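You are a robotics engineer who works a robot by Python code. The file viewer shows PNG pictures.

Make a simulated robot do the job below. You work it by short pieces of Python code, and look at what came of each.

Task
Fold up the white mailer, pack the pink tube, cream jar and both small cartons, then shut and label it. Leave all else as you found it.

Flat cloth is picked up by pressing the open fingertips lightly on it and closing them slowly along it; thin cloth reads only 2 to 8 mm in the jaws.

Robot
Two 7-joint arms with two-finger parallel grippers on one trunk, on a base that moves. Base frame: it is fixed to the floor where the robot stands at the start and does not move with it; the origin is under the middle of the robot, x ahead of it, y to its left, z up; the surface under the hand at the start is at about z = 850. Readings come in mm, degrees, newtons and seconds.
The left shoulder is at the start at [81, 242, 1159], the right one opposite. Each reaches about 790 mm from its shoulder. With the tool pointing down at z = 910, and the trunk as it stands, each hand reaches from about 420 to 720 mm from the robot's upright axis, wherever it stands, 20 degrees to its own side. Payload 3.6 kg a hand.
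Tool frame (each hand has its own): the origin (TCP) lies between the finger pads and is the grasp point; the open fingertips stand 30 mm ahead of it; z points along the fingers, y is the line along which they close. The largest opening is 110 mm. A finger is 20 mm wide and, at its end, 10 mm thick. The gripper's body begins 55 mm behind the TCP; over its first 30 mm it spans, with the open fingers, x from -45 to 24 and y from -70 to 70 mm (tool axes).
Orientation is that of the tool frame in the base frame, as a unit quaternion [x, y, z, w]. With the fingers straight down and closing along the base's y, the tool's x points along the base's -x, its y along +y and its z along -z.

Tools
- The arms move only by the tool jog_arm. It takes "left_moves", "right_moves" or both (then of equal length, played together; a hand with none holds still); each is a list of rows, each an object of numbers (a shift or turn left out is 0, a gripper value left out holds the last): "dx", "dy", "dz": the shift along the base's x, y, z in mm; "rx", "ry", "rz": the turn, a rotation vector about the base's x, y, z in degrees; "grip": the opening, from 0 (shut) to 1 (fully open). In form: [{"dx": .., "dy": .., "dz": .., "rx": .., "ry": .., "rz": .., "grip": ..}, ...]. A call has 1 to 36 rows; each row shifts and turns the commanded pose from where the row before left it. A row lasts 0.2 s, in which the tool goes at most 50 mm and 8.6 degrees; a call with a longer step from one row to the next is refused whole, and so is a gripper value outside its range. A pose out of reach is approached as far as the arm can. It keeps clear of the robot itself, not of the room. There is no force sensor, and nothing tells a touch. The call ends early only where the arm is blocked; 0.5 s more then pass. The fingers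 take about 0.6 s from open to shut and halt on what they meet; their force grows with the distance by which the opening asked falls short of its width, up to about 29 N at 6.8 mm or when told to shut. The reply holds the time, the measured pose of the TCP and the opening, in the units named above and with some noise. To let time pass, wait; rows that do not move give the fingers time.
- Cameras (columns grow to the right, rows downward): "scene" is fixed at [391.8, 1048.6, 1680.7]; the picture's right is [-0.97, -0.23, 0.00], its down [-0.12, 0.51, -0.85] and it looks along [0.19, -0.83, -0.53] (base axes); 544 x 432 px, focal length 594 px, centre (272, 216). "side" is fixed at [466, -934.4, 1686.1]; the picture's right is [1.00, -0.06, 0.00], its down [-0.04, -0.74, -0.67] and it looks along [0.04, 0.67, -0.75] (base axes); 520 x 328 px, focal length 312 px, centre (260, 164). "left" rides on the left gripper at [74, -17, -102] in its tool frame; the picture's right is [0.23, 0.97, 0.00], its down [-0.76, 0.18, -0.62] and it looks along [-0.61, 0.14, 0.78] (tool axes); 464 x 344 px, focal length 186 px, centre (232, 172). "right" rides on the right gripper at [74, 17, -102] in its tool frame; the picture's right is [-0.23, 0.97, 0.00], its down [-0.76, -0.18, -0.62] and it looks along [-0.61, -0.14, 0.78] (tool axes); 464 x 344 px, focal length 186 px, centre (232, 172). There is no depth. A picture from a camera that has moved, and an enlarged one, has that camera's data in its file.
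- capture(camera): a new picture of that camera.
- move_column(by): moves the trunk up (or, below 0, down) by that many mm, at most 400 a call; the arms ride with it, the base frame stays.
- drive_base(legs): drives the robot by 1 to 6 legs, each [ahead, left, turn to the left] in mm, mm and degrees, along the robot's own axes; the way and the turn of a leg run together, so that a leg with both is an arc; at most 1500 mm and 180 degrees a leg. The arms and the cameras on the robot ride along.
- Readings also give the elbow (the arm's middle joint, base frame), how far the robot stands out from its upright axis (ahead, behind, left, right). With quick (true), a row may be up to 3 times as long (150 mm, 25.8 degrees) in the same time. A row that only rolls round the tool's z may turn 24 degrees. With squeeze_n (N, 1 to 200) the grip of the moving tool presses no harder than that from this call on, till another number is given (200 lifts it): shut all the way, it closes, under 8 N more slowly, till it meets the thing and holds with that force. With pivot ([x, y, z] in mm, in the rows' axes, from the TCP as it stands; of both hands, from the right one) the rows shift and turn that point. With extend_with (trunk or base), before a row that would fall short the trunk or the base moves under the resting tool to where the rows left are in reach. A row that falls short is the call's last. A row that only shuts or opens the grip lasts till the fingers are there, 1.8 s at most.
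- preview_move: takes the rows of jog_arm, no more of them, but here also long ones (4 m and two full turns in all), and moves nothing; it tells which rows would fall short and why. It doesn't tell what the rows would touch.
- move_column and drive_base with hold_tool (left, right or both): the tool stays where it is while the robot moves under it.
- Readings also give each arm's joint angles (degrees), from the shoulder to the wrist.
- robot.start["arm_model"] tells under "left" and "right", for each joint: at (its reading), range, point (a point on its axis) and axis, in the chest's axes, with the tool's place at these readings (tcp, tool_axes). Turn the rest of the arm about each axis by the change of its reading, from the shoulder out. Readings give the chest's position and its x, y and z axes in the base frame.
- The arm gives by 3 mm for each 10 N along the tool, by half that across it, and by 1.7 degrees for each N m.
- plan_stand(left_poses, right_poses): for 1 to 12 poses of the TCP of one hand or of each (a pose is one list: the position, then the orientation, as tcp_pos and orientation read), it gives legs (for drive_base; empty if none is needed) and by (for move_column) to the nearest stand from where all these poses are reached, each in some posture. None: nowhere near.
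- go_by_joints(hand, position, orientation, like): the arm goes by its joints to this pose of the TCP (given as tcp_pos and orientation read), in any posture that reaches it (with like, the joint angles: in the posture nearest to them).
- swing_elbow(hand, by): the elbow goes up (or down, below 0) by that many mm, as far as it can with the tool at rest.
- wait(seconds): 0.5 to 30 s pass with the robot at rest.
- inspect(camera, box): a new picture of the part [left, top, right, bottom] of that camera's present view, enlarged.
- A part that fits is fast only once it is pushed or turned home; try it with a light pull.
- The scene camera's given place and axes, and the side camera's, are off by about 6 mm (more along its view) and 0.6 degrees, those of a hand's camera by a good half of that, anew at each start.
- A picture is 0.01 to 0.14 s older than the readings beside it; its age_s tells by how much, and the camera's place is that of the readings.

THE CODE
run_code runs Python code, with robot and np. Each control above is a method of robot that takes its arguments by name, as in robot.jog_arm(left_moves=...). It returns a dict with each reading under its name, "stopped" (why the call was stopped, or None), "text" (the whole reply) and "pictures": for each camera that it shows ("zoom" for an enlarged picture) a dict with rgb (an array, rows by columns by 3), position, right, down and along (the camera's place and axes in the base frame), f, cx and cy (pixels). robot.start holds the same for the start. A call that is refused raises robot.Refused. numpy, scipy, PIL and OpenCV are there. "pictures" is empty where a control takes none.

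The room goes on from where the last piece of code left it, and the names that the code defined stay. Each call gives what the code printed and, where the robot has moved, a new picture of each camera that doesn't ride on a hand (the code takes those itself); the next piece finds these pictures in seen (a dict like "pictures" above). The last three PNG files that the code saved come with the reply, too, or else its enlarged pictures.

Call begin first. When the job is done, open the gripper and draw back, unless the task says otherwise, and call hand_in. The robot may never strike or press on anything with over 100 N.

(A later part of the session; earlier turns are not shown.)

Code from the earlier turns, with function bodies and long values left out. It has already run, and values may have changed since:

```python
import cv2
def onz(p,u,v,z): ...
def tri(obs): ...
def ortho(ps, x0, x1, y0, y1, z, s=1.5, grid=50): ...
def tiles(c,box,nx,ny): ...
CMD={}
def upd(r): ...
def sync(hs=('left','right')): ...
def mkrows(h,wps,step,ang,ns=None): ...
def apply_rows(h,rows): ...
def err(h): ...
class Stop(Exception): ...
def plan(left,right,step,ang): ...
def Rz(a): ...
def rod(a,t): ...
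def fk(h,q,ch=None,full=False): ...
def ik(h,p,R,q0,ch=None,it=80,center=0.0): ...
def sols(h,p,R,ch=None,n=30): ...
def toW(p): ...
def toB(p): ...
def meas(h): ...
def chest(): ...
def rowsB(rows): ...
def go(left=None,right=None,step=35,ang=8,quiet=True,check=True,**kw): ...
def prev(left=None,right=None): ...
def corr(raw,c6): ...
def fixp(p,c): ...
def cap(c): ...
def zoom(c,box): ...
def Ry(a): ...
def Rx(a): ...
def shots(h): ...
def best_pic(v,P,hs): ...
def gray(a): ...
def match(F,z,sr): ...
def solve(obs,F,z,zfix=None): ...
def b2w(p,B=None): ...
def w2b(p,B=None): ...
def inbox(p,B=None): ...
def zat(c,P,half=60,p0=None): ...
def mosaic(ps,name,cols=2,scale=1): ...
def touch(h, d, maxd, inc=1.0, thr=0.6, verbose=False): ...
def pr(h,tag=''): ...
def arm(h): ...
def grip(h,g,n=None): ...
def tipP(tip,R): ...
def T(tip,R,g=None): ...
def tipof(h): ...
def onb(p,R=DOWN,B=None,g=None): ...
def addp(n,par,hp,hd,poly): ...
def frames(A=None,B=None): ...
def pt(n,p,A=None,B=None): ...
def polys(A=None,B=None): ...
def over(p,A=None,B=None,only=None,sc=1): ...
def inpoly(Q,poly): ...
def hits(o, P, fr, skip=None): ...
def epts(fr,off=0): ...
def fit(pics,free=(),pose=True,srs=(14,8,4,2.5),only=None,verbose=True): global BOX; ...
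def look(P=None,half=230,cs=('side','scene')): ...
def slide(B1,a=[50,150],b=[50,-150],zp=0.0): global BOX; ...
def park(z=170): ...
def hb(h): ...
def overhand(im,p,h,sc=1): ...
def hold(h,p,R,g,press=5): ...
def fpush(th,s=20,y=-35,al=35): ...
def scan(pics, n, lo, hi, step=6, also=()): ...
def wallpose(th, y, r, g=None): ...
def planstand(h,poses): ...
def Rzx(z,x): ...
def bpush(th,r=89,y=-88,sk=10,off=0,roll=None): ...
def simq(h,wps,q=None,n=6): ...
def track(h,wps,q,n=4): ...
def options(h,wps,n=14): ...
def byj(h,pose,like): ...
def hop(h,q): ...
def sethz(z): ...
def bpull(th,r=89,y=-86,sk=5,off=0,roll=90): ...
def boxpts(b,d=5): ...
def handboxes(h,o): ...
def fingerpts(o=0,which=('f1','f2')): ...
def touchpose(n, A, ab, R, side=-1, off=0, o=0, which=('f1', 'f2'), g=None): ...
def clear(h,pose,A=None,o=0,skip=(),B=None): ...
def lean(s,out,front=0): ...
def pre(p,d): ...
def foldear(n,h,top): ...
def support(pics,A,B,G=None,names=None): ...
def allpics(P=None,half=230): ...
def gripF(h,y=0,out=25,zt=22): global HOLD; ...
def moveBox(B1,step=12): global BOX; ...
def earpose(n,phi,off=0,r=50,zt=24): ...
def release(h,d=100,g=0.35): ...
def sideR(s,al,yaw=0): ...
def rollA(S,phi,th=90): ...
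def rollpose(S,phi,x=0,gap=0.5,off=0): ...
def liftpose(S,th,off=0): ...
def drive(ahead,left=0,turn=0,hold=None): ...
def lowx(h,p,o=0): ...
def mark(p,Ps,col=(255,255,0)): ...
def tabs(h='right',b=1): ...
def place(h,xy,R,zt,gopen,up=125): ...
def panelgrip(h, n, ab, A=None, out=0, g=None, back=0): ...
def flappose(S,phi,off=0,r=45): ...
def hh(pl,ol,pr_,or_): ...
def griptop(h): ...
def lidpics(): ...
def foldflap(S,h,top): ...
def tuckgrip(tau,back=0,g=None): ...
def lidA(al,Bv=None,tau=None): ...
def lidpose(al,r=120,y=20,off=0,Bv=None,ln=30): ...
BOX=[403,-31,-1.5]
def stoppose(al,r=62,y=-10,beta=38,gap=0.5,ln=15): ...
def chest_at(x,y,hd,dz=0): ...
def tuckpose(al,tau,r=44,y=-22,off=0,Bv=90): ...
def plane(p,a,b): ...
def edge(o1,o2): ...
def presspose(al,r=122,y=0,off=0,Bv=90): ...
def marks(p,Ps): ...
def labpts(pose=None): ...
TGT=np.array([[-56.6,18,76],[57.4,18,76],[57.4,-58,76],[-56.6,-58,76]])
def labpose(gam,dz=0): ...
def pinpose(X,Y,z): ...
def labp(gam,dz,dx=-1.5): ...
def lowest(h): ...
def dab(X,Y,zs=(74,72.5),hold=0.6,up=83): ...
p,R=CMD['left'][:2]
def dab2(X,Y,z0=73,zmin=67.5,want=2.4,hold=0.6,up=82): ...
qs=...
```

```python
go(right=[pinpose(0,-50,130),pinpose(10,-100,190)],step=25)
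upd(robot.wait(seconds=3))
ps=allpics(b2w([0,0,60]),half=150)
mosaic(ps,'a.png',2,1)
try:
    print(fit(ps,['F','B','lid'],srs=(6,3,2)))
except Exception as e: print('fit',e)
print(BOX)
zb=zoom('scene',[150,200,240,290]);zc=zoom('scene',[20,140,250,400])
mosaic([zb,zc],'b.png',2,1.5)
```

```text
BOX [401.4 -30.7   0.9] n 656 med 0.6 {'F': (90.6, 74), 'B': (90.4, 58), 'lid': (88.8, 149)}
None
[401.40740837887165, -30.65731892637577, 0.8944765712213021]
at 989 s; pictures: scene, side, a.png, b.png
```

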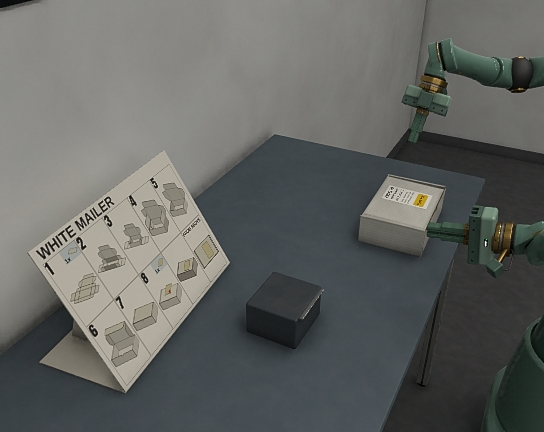

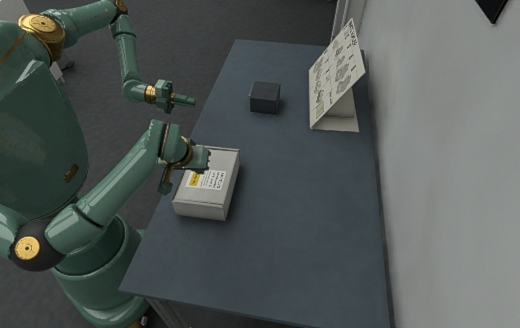

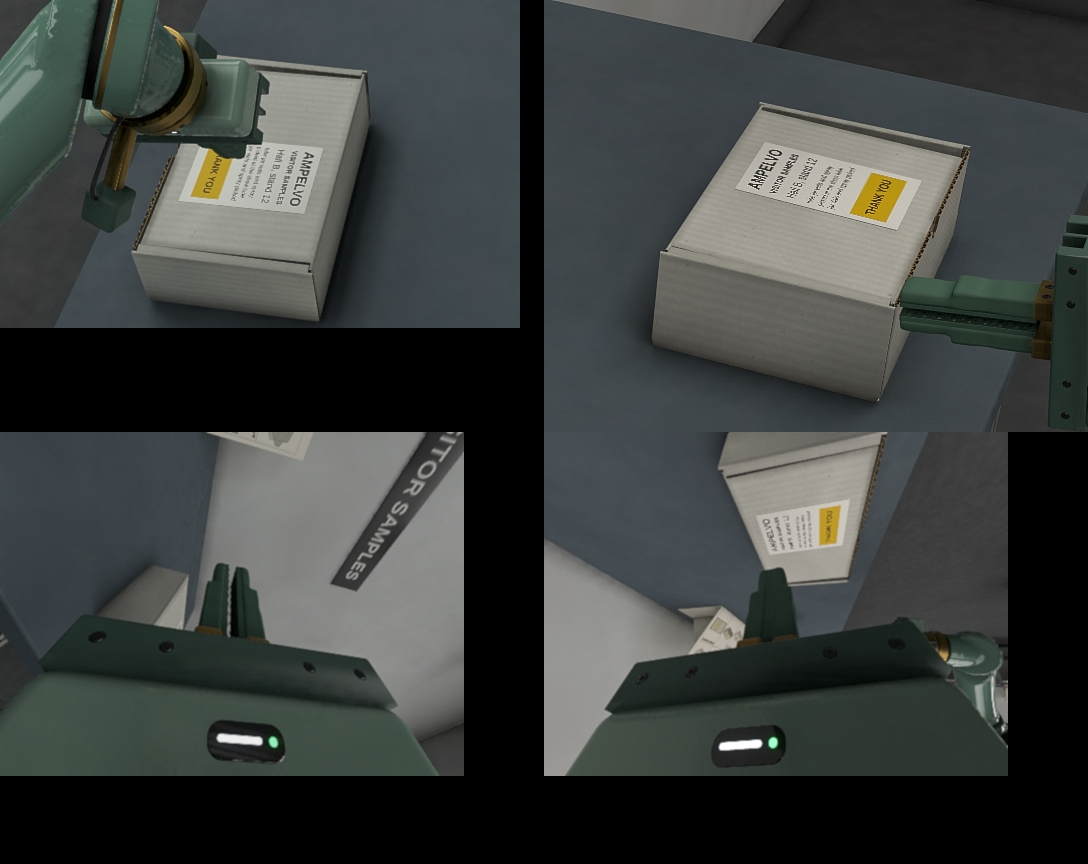

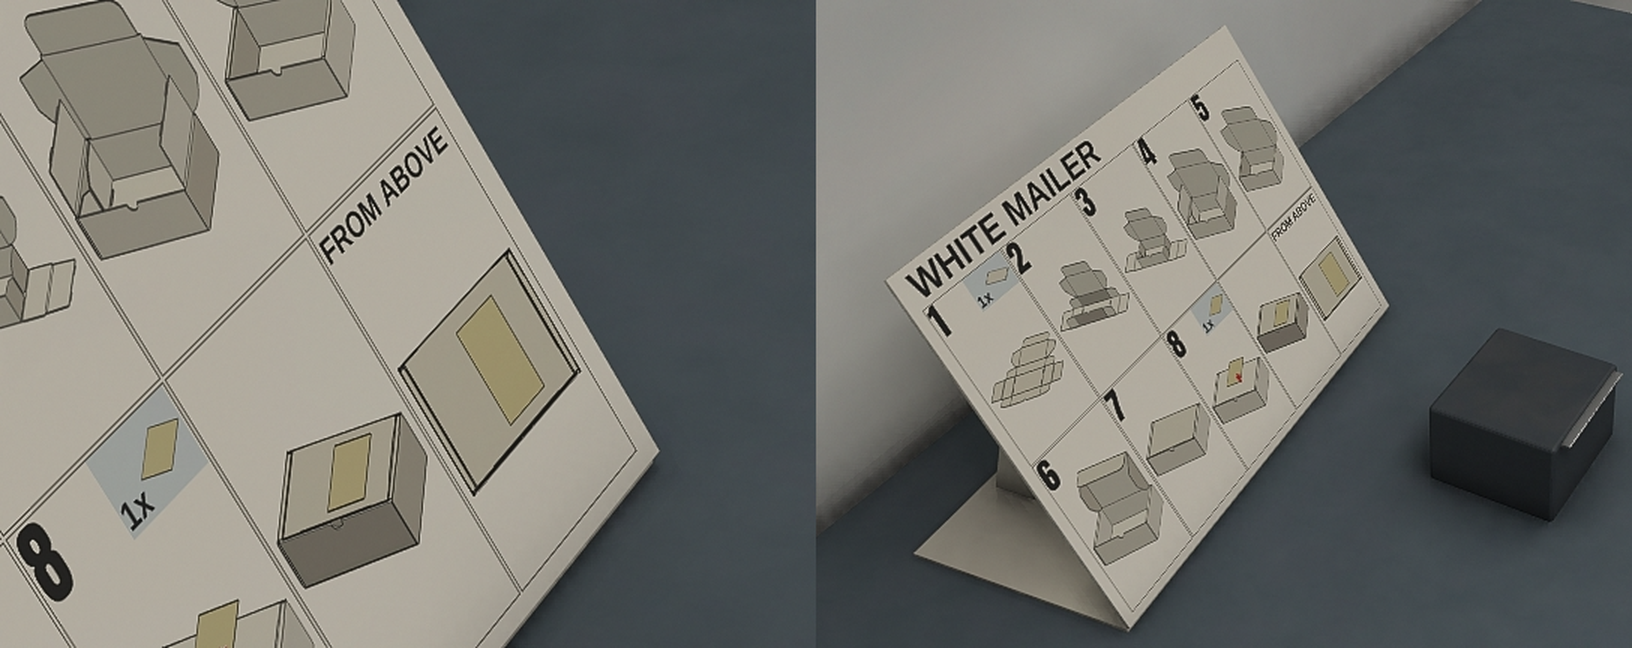

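```python
pl,Rl=CMD['left'][:2]; p,R=CMD['right'][:2]
go(left=[(pl+[-10,10,50],Rl,1.0)],right=[(p+[-30,-130,30],R,1.0)],step=25)
upd(robot.wait(seconds=15))
pr('left');pr('right')
ps=allpics(b2w([0,0,60]),half=150)
fit(ps,['F','B','lid'],srs=(6,3,2))
mosaic(ps,'a.png',2,1)
os_=[]
for q in ps[:2]:
    x0,x1,y0,y1=BOX[0]-110,BOX[0]+110,BOX[1]-140,BOX[1]+140
    o=ortho([q],x0,x1,y0,y1,74.5,s=2.5,grid=0)
    T_=b2w(TGT);uv=np.stack([(y1-T_[:,1])*2.5-.5,(x1-T_[:,0])*2.5-.5],-1)
    cv2.polylines(o,[np.round(uv*16).astype(np.int32)],True,(255,0,0),1,cv2.LINE_AA,4)
    os_.append(o)
mosaic(os_,'b.png',2,1)
```

```text
cmd [256.7 218.6 211.4] meas [259.2 218.2 211.3] err [ 2.5 -0.4 -0.1] [ 0.   0.3 -0. ] open 110.1 chest [ -84.1 -146.   420.2]
 cmd [ 389.4 -263.7  252.5] meas [ 389.  -261.8  251.1] err [-0.4  1.9 -1.4] [-0.  -0.2  0.4] open 110.0 chest [ -84.1 -146.   420.2]
BOX [401.4 -30.7   0.8] n 688 med 0.67 {'F': (89.4, 86), 'B': (90.4, 63), 'lid': (90.3, 137)}
at 1006 s; pictures: scene, side, a.png, b.png
```

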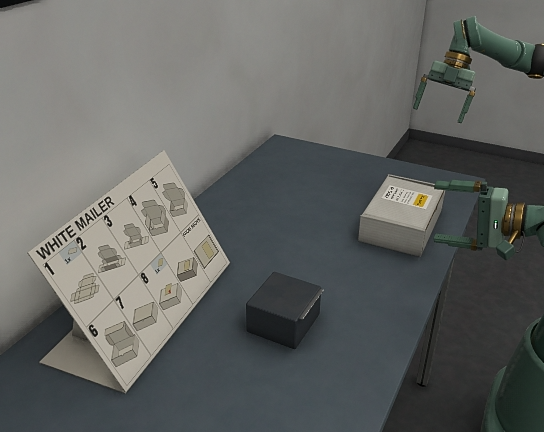

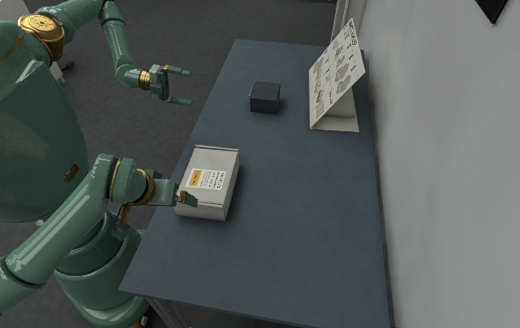

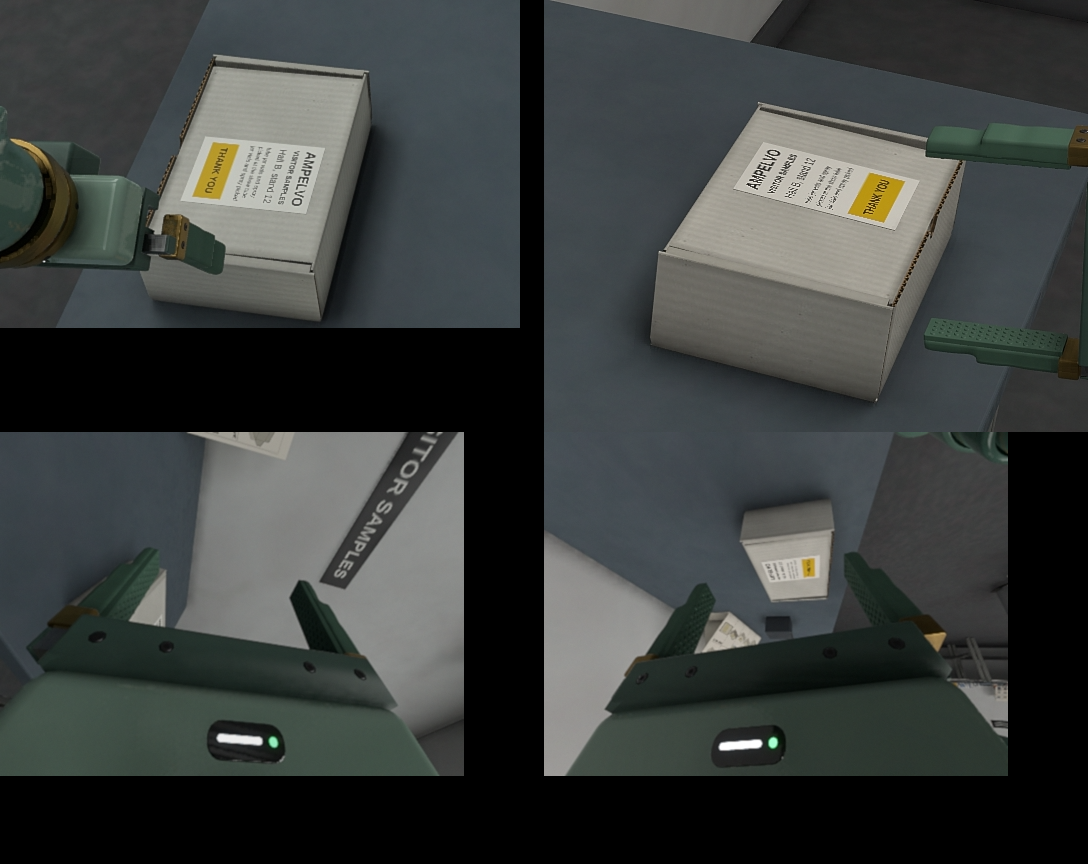

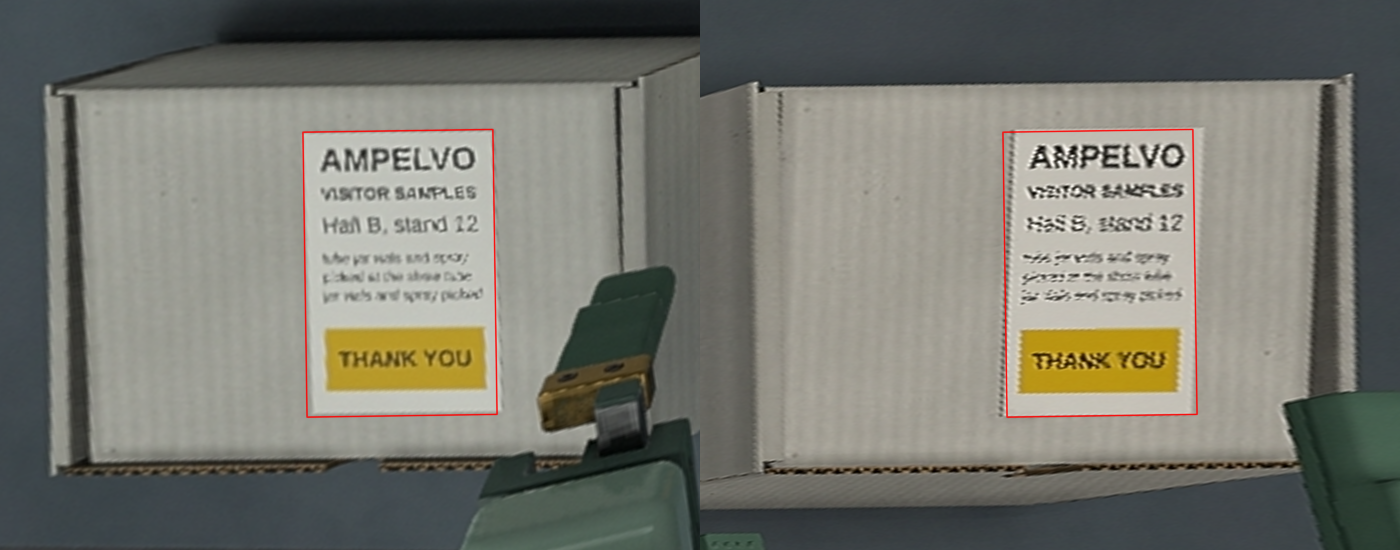

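```python
s=robot.start['pictures']
mosaic([s['scene']['rgb'],seen['scene']['rgb'],s['side']['rgb'],seen['side']['rgb']],'a.png',2,1.3)
```

```text
at 1006 s; pictures: a.png
```

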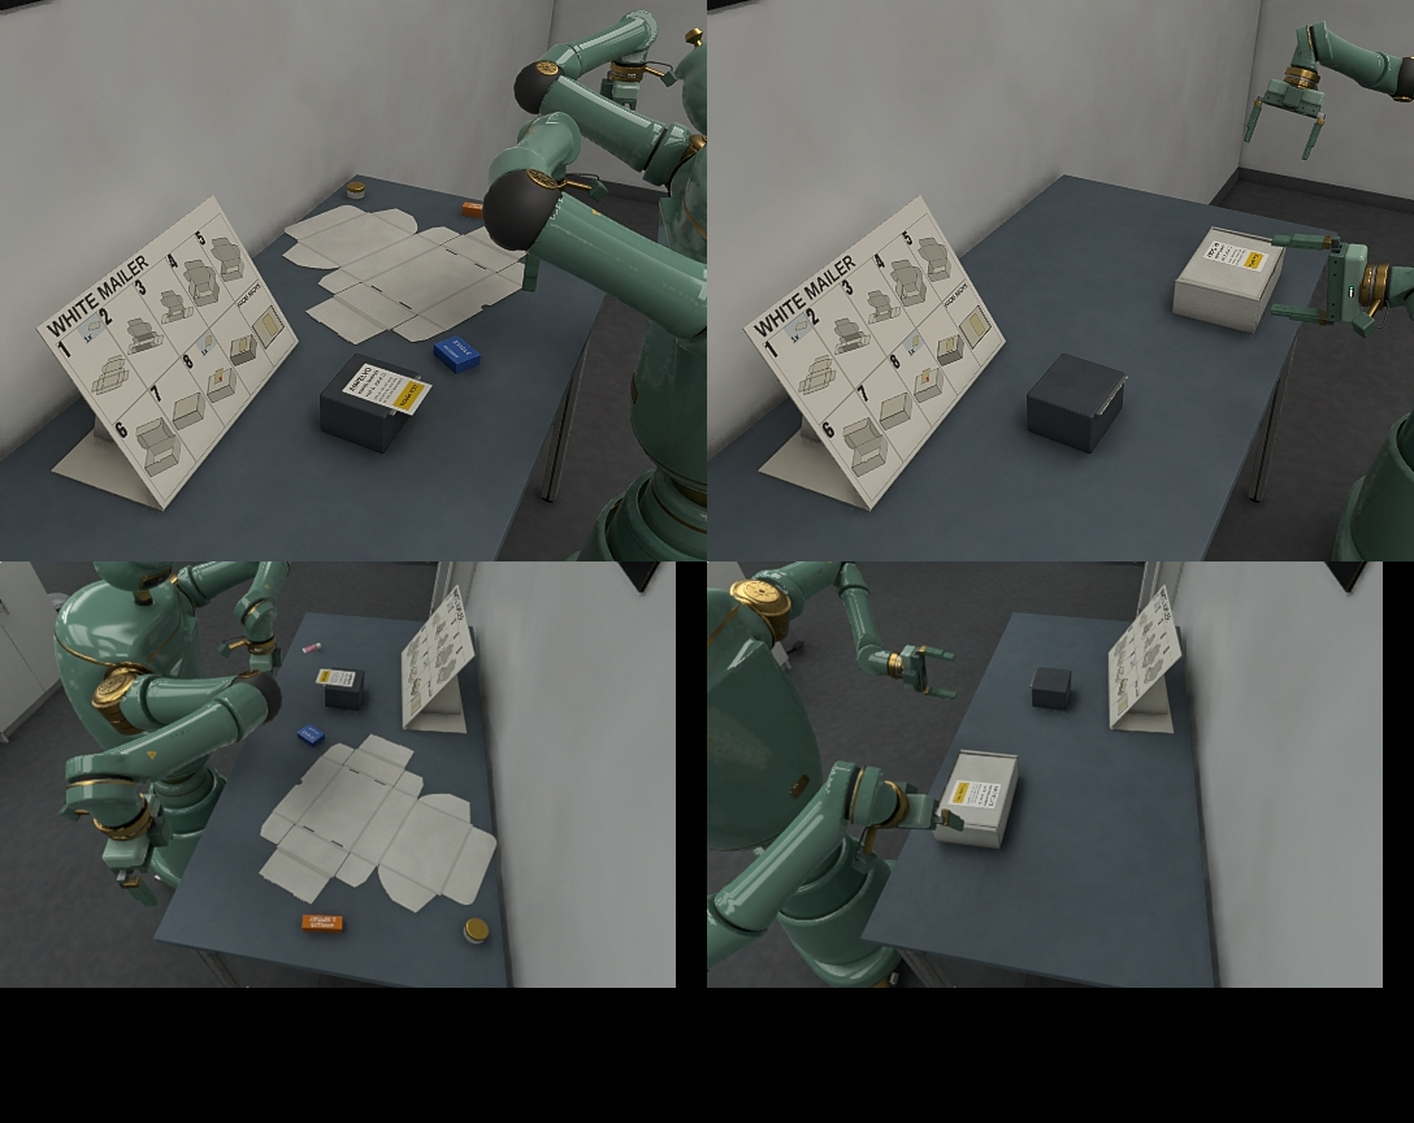

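Request:
hand_in()

```text
Handed in.
```

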